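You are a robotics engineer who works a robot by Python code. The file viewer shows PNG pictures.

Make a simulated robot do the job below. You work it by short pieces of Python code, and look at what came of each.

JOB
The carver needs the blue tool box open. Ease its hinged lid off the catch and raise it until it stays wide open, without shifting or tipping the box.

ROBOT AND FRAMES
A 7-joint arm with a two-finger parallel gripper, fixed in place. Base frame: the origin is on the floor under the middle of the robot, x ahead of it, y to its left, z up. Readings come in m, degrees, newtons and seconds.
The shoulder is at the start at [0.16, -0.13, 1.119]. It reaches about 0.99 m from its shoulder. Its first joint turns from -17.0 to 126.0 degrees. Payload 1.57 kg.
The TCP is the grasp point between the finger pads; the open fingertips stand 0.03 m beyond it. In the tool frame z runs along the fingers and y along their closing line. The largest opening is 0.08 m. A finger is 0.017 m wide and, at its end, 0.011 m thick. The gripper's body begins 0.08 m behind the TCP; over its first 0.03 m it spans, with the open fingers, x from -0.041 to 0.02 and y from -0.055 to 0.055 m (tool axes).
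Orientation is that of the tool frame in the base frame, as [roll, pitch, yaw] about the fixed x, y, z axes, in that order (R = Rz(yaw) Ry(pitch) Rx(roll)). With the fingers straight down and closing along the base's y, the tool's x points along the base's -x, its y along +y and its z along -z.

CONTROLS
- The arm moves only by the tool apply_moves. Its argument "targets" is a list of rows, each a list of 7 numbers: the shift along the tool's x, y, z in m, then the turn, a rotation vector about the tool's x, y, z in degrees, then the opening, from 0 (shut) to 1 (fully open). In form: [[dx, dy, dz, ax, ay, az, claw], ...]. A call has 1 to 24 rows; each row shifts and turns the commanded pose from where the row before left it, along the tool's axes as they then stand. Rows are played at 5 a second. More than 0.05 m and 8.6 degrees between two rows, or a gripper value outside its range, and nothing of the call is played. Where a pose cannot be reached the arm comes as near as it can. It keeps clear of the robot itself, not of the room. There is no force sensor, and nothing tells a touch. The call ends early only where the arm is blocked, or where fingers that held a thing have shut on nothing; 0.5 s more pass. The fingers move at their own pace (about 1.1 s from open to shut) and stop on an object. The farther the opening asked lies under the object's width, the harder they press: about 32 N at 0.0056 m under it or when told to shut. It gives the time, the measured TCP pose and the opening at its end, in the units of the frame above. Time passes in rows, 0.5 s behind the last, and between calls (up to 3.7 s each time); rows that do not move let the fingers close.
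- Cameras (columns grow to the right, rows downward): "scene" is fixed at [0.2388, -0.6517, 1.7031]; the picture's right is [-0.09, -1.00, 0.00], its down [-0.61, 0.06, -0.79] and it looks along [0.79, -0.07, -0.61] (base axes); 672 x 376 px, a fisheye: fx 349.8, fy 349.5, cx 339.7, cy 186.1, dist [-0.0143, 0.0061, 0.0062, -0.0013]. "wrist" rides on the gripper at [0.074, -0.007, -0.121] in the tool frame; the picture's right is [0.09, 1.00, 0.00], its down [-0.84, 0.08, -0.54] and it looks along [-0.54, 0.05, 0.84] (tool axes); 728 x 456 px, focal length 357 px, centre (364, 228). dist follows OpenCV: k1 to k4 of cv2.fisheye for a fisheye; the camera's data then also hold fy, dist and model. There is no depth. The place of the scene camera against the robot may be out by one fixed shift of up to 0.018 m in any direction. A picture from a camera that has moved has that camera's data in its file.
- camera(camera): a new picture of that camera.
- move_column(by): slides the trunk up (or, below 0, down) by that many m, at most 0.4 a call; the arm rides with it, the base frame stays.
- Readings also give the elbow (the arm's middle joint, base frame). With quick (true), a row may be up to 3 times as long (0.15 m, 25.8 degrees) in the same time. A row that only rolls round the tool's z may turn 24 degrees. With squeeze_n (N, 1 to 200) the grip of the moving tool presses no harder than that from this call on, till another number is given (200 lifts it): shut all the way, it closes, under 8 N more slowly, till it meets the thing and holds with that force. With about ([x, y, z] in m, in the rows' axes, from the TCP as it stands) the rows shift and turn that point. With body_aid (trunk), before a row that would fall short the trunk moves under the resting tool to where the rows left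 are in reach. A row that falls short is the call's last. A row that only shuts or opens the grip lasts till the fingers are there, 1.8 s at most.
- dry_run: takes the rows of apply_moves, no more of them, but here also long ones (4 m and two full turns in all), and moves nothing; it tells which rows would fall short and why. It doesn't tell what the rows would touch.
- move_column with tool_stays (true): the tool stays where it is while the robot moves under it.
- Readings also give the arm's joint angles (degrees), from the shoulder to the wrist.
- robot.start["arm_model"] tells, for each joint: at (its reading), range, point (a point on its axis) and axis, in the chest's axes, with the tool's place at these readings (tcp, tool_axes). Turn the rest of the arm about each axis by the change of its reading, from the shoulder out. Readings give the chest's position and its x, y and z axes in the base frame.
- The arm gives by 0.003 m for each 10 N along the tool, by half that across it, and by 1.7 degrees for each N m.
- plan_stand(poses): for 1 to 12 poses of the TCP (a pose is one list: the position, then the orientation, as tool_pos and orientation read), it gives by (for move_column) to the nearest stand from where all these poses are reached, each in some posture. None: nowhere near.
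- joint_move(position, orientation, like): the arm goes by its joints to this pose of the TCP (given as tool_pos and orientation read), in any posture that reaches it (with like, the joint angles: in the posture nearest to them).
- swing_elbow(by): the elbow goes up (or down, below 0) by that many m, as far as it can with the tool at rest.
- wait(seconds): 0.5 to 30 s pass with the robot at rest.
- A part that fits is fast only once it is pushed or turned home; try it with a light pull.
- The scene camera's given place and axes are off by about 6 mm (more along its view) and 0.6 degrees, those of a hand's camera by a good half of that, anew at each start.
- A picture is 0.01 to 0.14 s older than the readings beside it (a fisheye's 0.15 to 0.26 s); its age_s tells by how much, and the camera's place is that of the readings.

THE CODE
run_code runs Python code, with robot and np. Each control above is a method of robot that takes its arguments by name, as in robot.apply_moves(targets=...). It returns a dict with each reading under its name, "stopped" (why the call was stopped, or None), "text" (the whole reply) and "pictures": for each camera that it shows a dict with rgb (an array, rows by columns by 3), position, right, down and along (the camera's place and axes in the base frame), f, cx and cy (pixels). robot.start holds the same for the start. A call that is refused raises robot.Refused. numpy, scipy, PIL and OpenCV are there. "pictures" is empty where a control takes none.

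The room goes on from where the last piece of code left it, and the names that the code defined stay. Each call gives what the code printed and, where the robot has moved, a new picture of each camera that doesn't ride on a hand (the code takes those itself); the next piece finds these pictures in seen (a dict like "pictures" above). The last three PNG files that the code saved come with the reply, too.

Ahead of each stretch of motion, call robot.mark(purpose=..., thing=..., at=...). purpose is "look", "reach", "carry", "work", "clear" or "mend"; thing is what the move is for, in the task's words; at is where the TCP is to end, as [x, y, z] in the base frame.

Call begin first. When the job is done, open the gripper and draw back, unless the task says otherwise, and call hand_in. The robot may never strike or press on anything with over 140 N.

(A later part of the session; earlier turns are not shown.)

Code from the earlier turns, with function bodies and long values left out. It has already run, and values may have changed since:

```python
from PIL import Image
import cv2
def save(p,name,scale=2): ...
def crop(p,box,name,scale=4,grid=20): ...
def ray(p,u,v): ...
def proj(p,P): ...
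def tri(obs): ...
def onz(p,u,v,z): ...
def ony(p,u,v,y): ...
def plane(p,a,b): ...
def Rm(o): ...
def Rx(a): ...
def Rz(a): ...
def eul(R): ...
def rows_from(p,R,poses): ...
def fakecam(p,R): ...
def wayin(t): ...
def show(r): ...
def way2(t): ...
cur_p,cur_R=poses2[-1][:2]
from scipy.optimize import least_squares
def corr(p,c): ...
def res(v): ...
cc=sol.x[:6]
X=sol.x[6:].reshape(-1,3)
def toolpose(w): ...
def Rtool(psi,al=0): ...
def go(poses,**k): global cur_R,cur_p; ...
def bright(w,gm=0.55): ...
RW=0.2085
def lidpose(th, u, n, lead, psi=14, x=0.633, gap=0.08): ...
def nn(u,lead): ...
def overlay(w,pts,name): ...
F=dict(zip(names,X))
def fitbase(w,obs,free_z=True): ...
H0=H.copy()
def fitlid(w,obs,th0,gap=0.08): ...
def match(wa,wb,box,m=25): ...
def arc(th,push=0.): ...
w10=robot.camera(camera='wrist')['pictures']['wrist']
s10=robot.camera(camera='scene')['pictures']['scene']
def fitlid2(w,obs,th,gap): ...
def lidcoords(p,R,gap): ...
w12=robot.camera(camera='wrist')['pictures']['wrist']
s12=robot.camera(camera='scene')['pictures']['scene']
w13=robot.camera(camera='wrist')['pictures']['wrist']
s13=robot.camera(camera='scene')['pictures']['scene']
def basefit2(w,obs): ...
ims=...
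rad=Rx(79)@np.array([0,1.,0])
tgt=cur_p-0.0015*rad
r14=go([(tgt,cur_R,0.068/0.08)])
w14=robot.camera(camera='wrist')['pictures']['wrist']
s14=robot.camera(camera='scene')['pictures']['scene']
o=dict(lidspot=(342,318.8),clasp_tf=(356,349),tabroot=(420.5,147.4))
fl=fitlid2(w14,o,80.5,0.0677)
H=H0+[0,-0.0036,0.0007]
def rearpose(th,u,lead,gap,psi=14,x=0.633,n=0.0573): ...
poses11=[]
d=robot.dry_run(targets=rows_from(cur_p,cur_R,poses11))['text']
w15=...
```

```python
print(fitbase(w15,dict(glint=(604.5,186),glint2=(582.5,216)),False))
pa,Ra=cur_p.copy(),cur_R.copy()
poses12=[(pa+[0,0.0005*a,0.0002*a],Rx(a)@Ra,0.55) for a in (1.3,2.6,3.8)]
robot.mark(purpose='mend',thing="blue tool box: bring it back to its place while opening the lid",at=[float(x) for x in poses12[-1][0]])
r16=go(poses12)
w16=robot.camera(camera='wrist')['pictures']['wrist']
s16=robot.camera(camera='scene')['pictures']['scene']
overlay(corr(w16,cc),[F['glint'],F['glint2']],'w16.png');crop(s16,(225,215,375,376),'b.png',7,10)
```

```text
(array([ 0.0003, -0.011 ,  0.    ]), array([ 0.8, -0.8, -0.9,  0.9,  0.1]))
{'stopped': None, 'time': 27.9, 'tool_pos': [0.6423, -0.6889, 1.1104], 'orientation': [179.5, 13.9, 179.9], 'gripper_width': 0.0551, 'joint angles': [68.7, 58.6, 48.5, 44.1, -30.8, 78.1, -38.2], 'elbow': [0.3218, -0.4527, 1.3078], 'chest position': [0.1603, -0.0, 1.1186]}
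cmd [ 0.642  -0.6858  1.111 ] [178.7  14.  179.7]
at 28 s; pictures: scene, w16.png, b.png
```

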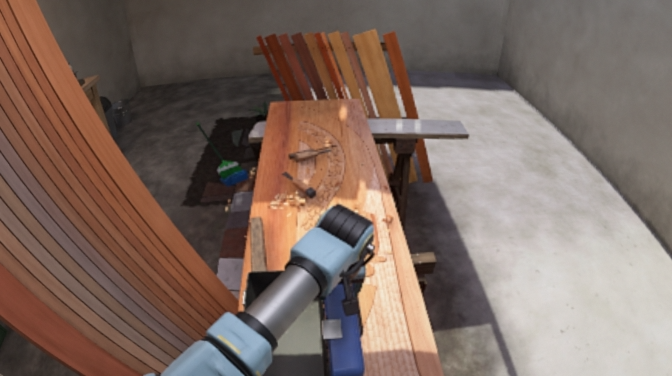

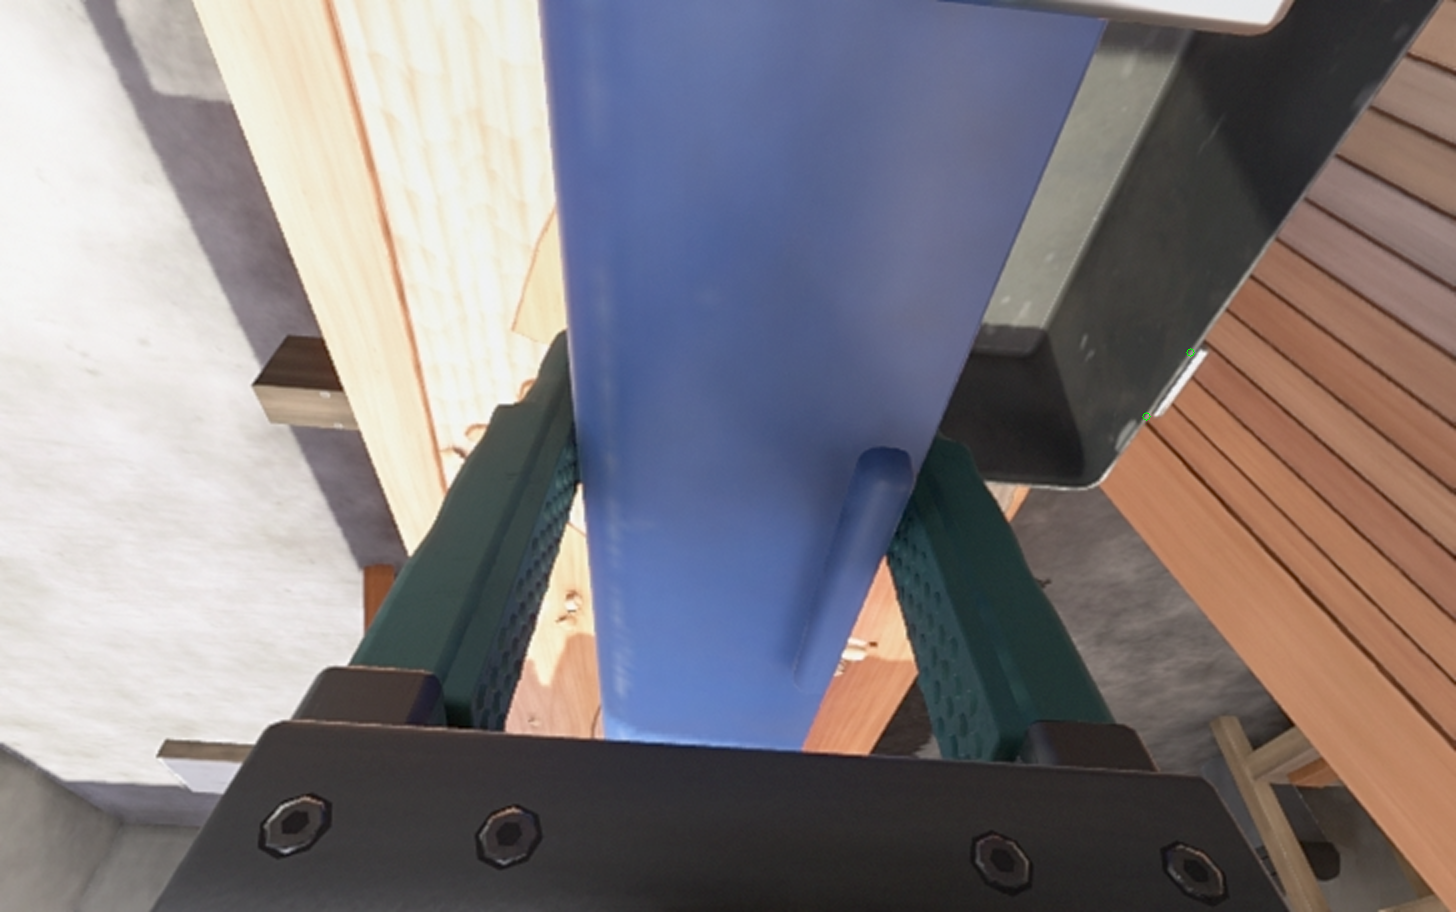

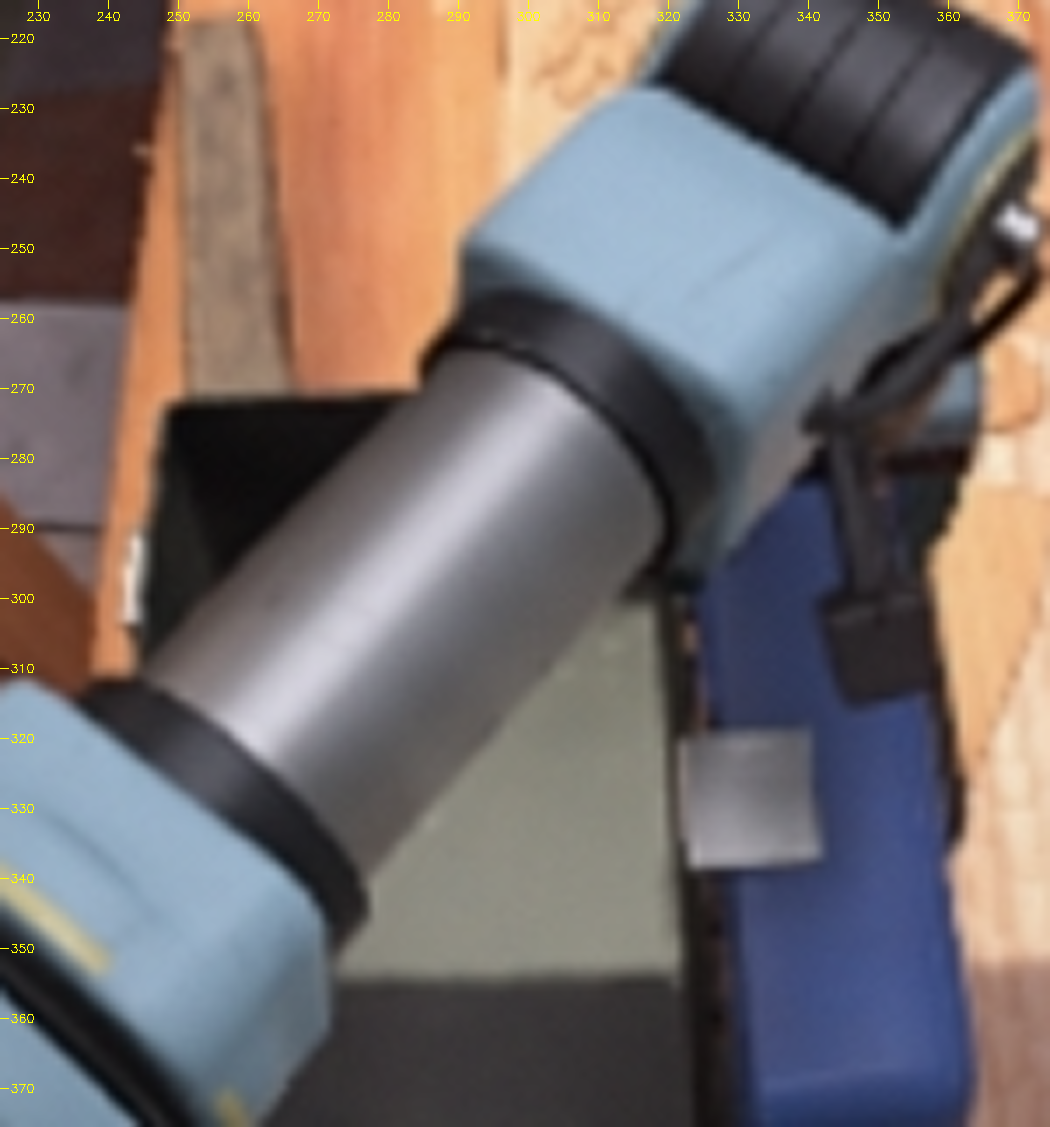

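```python
print(fitbase(w16,dict(glint=(600,177),glint2=(579,206.5)),False))
H=H0+[0,0.004,0.003]
def cradle(th,al,L,gap=0.08,psi=14,x=0.641):
    E=H+Rx(th)@np.array([x,RW-0.001,0.055]);R=Rtool(psi,al)
    c=E+L*(Rx(al)@np.array([0,-1.,0]))
    return (c-R@np.array([0.0085,-gap/2,0.03]),R,gap/0.08)
print(cradle(89,91.3,0.052,0.057)[0],cur_p)
pa,Ra=cur_p.copy(),cur_R.copy()
poses13=[(pa+[0,-0.007,0],Ra,0.55),cradle(93,90.5,0.050,0.065),cradle(95.5,89.5,0.047,0.073),cradle(98,88.5,0.044),cradle(100,87.5,0.042)]
print([p[0].round(4) for p in poses13])
print(robot.dry_run(targets=rows_from(cur_p,cur_R,poses13+[cradle(106,84,0.037),cradle(112,80,0.032),cradle(118,77,0.028)]))['text'])
robot.mark(purpose='work',thing="hinged lid of the blue tool box: lean it back to its stop",at=[float(x) for x in poses13[-1][0]])
r17=go(poses13)
w17=robot.camera(camera='wrist')['pictures']['wrist']
s17=robot.camera(camera='scene')['pictures']['scene']
overlay(corr(w17,cc),[F['glint'],F['glint2']],'w17.png');crop(s17,(225,200,425,376),'b.png',6,10)
```

```text
(array([-0.0004,  0.0058,  0.    ]), array([ 0.9, -0.9, -0.9,  1.2, -0.2]))
[ 0.64198986 -0.6864049   1.11374544] [ 0.64198986 -0.685821    1.11095371]
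[array([ 0.642 , -0.6928,  1.111 ]), array([ 0.642 , -0.6971,  1.1113]), array([ 0.642 , -0.7023,  1.1106]), array([ 0.642 , -0.7077,  1.1094]), array([ 0.642 , -0.7147,  1.1077])]
every row is in reach
{'stopped': None, 'time': 29.3, 'tool_pos': [0.6423, -0.7148, 1.1079], 'orientation': [-177.5, 13.6, -179.2], 'gripper_width': 0.0799, 'joint angles': [65.9, 61.7, 46.6, 35.7, -32.6, 80.0, -41.8], 'elbow': [0.3351, -0.4524, 1.2889], 'chest position': [0.16, 0.0002, 1.1187]}
cmd [ 0.642  -0.7147  1.1077] [-177.4   14.  -179.4]
at 29 s; pictures: scene, w17.png, b.png
```

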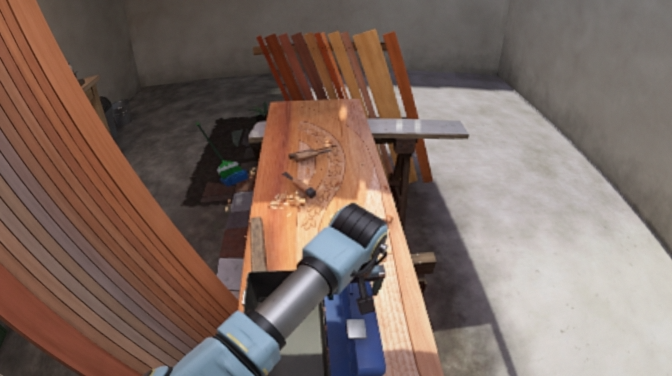

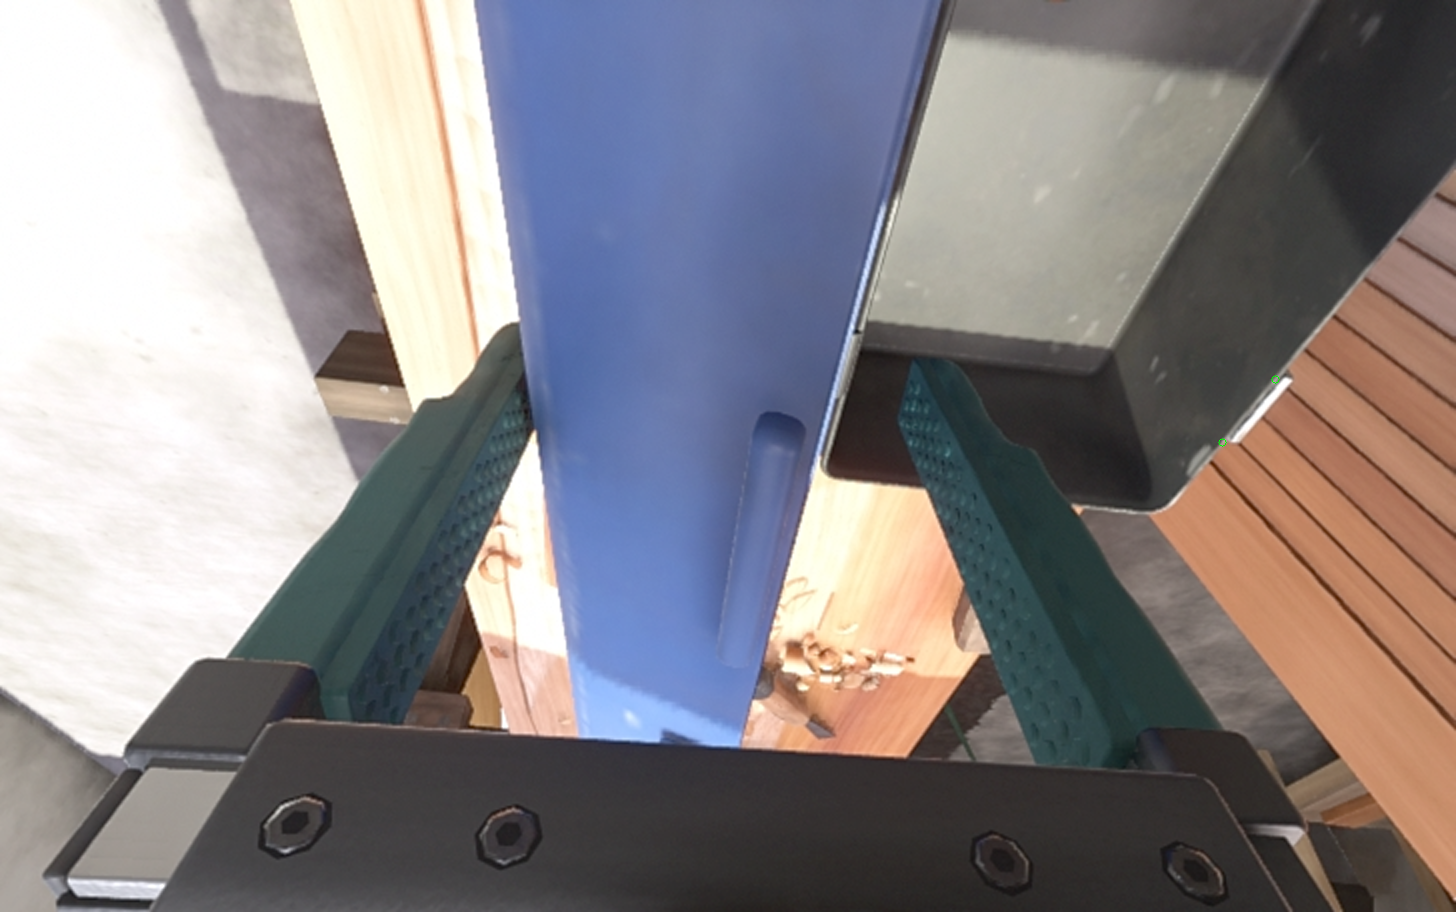

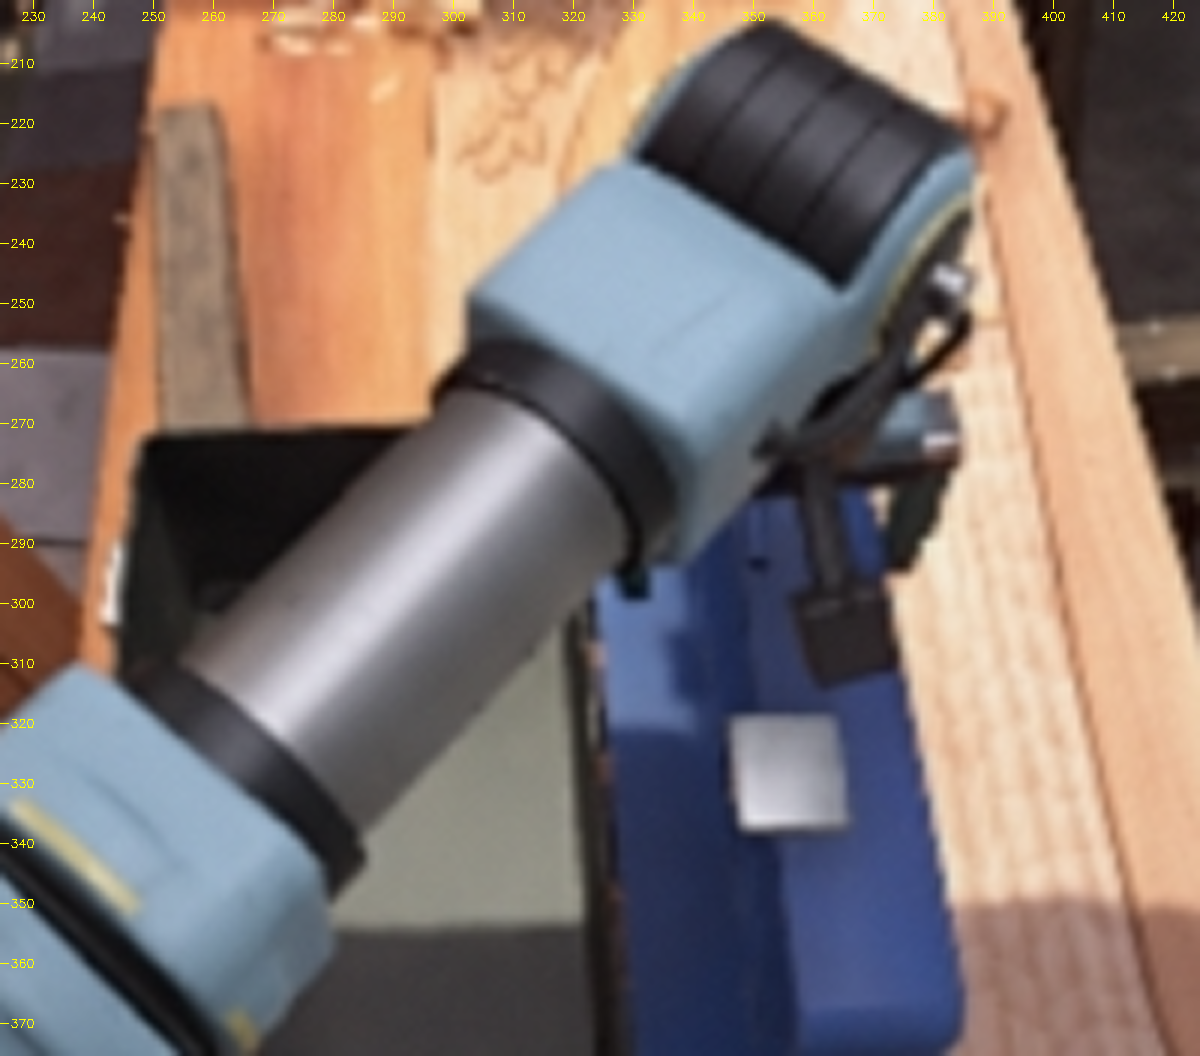

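```python
steps=[[cradle(102,86.5,0.040),cradle(104.3,85.2,0.038),cradle(106.3,84,0.036)],
       [cradle(108.3,82.7,0.034),cradle(110.6,81.3,0.032),cradle(112.6,80,0.031)],
       [cradle(114.6,79,0.030),cradle(117,78,0.029),cradle(119,77,0.028)]]
last=0
for st in steps:
    robot.mark(purpose='work',thing="hinged lid of the blue tool box: lean it back to its stop",at=[float(x) for x in st[-1][0]])
    r18=go(st)
    s18=robot.camera(camera='scene')['pictures']['scene']
    a=s17['rgb'][315:342,343:369];b=s18['rgb'][305:360,335:440]
    _,sc,_,l=cv2.minMaxLoc(cv2.matchTemplate(b,a,cv2.TM_CCOEFF_NORMED));dx=l[0]-8;print('clasp moved',dx,l[1]-10,sc)
    if dx-last<11 or sc<0.6 or r18['stopped']:break
    last=dx
w18=robot.camera(camera='wrist')['pictures']['wrist']
overlay(corr(w18,cc),[F['glint'],F['glint2']],'w18.png');crop(s18,(225,200,425,376),'b.png',6,10)
```

```text
{'stopped': None, 'time': 30.1, 'tool_pos': [0.6412, -0.7388, 1.1007], 'orientation': [-174.0, 13.6, -178.3], 'gripper_width': 0.0799, 'joint angles': [65.1, 63.3, 45.2, 32.8, -34.2, 78.1, -43.9], 'elbow': [0.3429, -0.4549, 1.2778], 'chest position': [0.1602, 0.0003, 1.1187]}
cmd [ 0.642  -0.7358  1.1002] [-173.8   13.9 -178.5]
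clasp moved 6 0 0.9815140962600708
at 30 s; pictures: scene, w18.png, b.png
```

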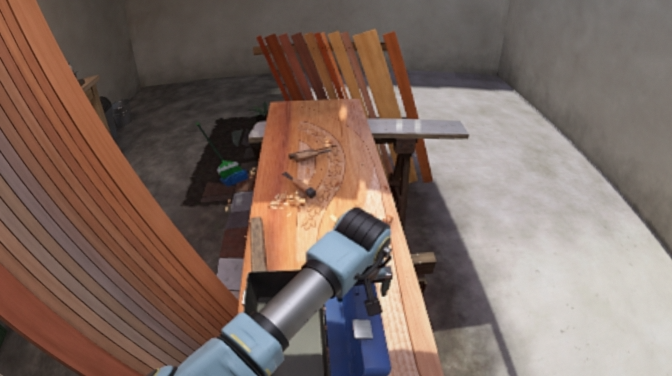

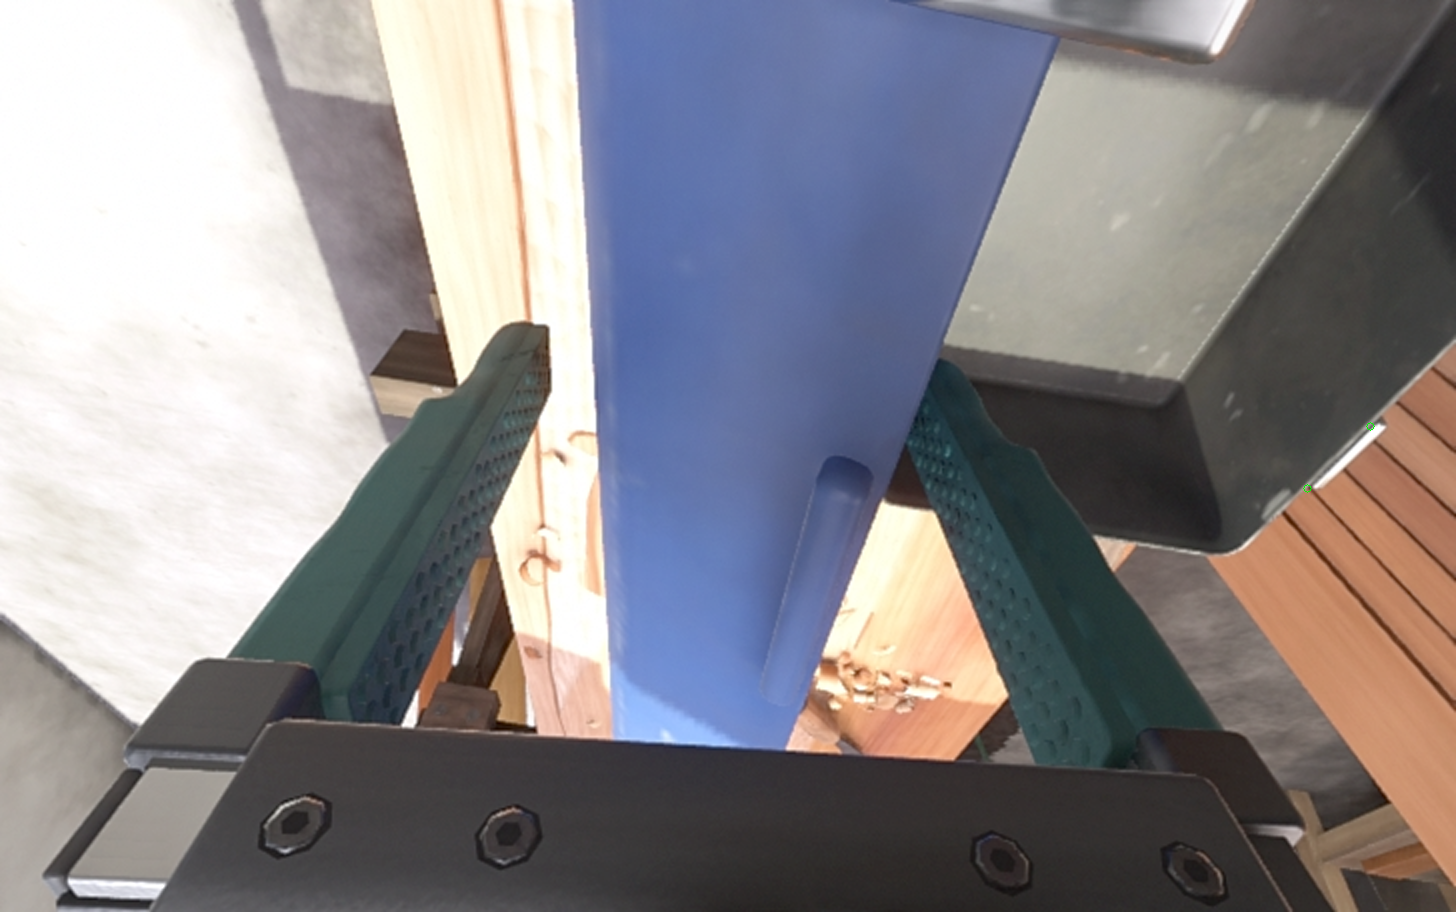

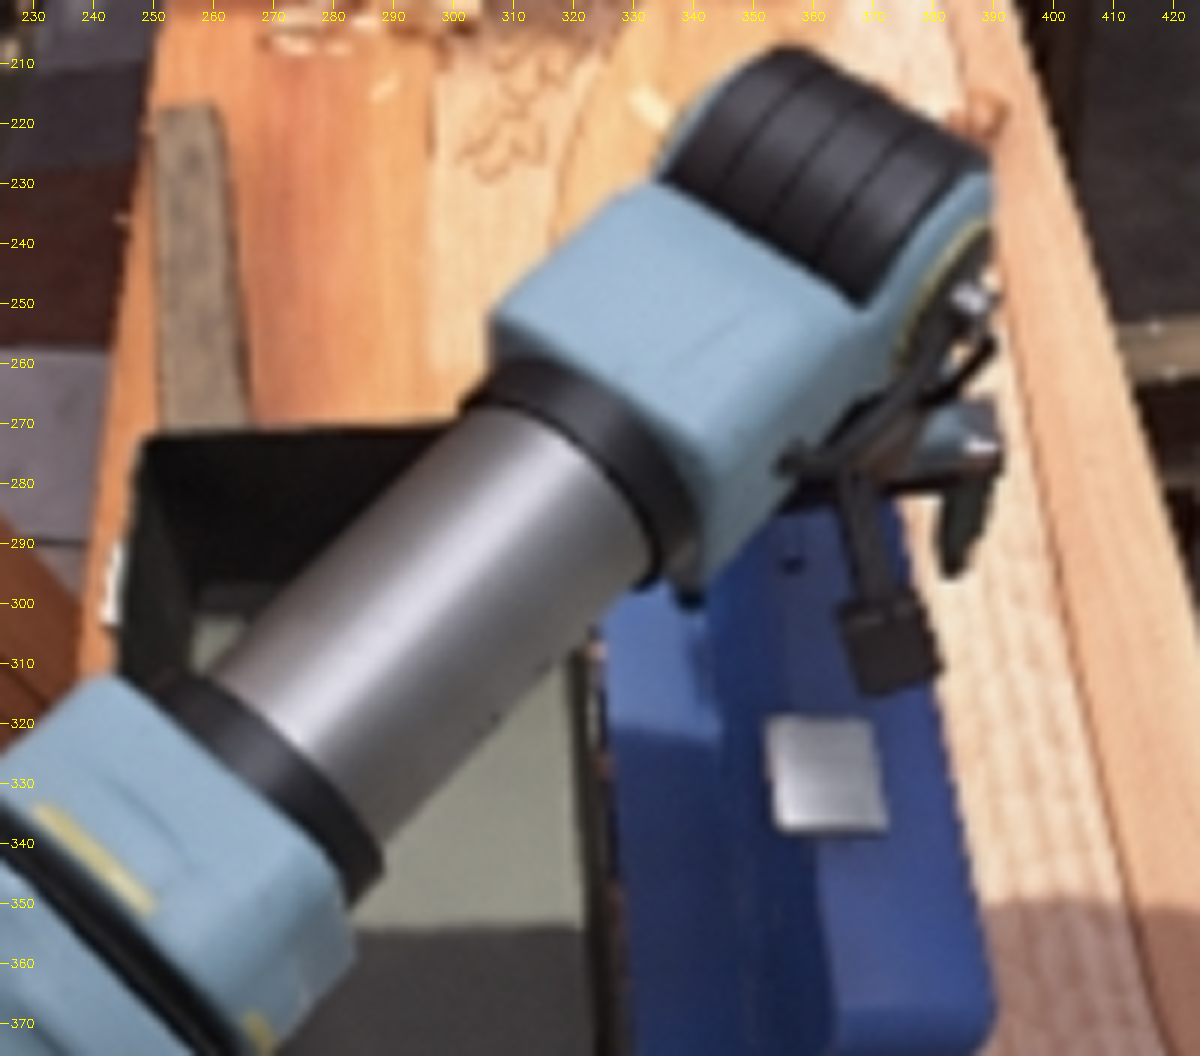

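```python
up=Rx(84)@np.array([0,1.,0]);pa,Ra=cur_p.copy(),cur_R.copy()
poses14=[(pa+up*a+[dx,dy,0],Rx(-k)@Ra,1) for a,dx,dy,k in ((0.02,-0.008,0.001,0),(0.048,-0.02,0.002,0),(0.078,-0.036,0.005,0),(0.105,-0.056,0.025,0),(0.125,-0.078,0.06,0),(0.137,-0.098,0.10,0),(0.142,-0.112,0.135,0))]
d=robot.dry_run(targets=rows_from(cur_p,cur_R,poses14))['text'];print(d)
if d.startswith('every'):
    robot.mark(purpose='clear',thing="hinged lid of the blue tool box",at=[float(x) for x in poses14[-1][0]])
    r19=go(poses14)
    w19=robot.camera(camera='wrist')['pictures']['wrist']
    s19=robot.camera(camera='scene')['pictures']['scene']
    overlay(corr(w19,cc),[F['glint'],F['glint2']],'w19.png');crop(s19,(225,200,425,376),'b.png',6,10)
```

```text
every row is in reach
{'stopped': None, 'time': 32.3, 'tool_pos': [0.5277, -0.5838, 1.2435], 'orientation': [-173.9, 13.6, -178.3], 'gripper_width': 0.0799, 'joint angles': [91.0, 28.6, 56.9, 79.6, -20.5, 69.7, -36.7], 'elbow': [0.1893, -0.3423, 1.4608], 'chest position': [0.1604, -0.001, 1.1187]}
cmd [ 0.53   -0.5859  1.2415] [-173.8   13.9 -178.5]
at 32 s; pictures: scene, w19.png, b.png
```

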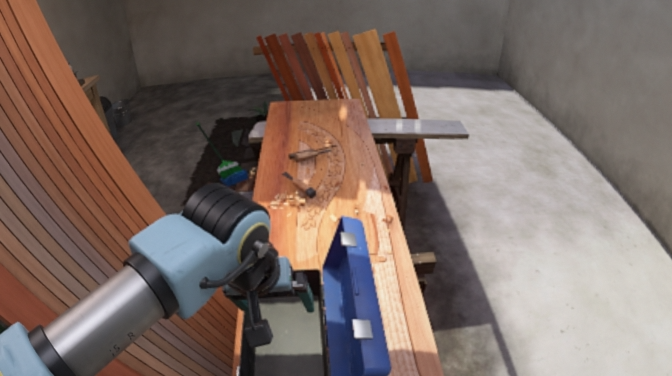

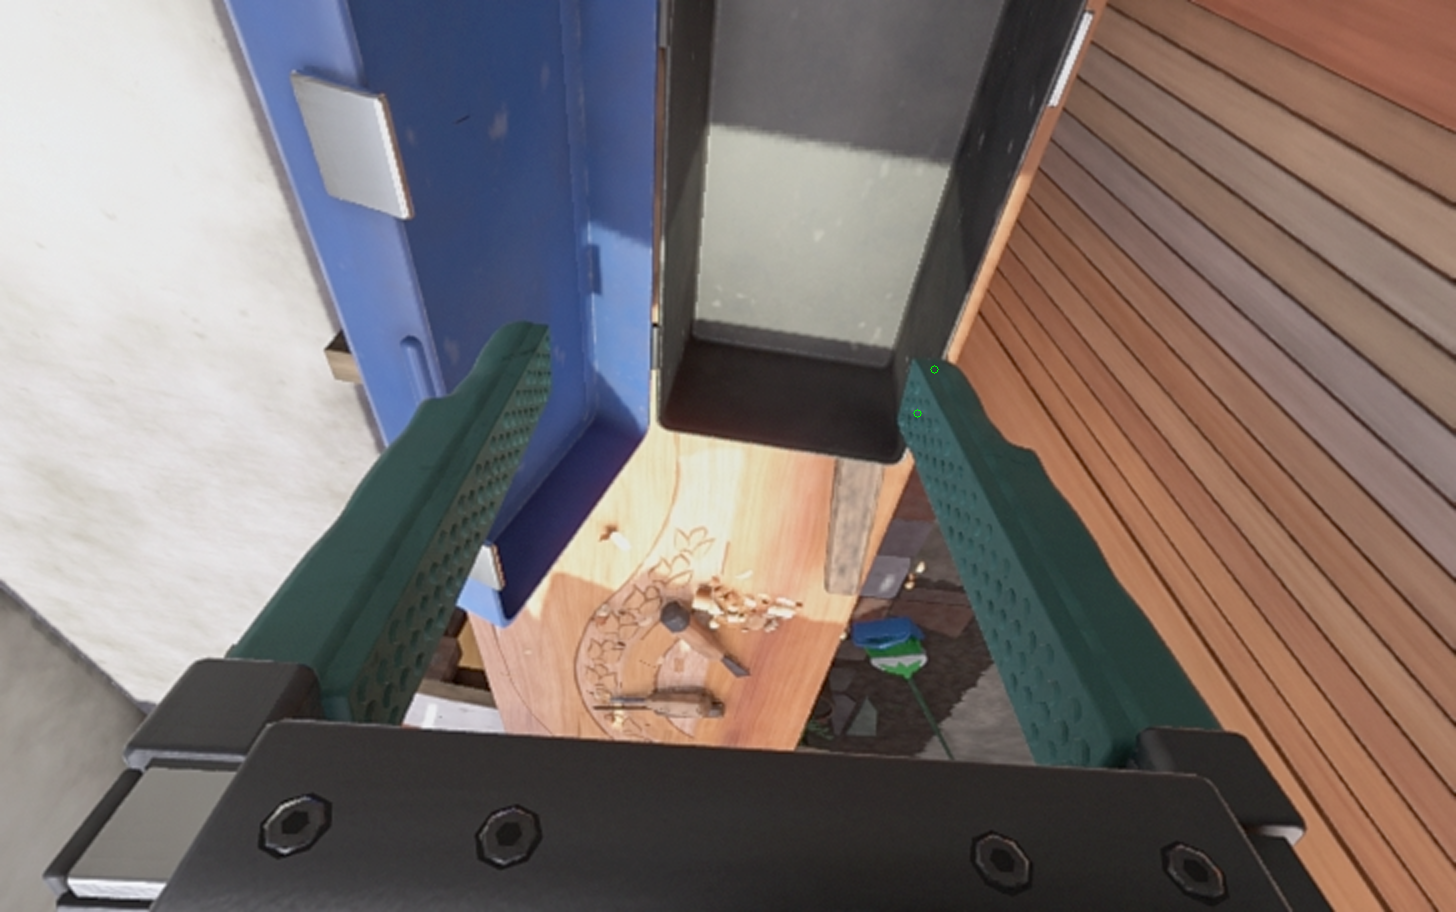

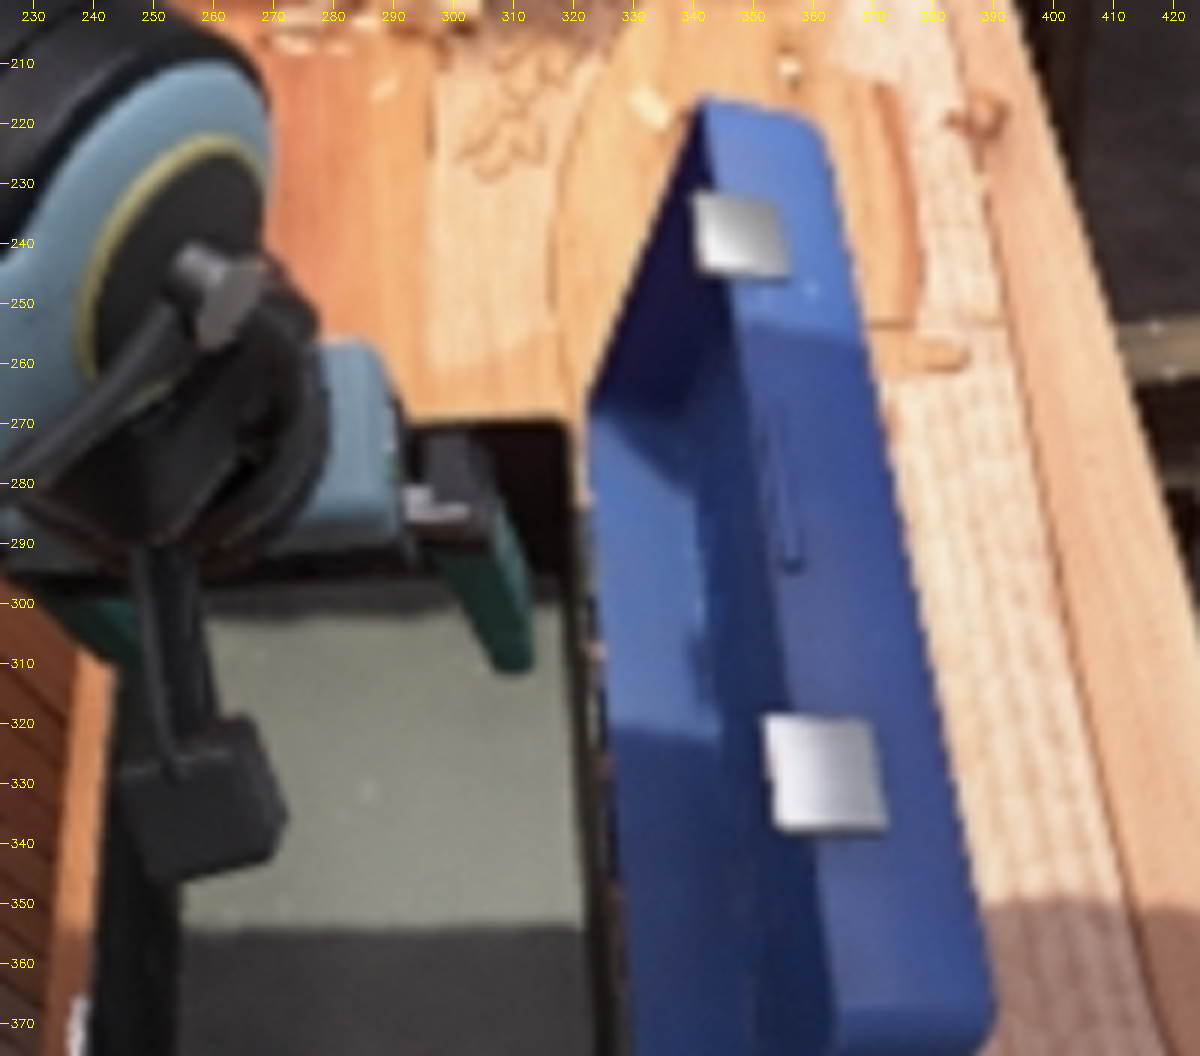

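Request:
hand_in()

```text
Handed in.
```

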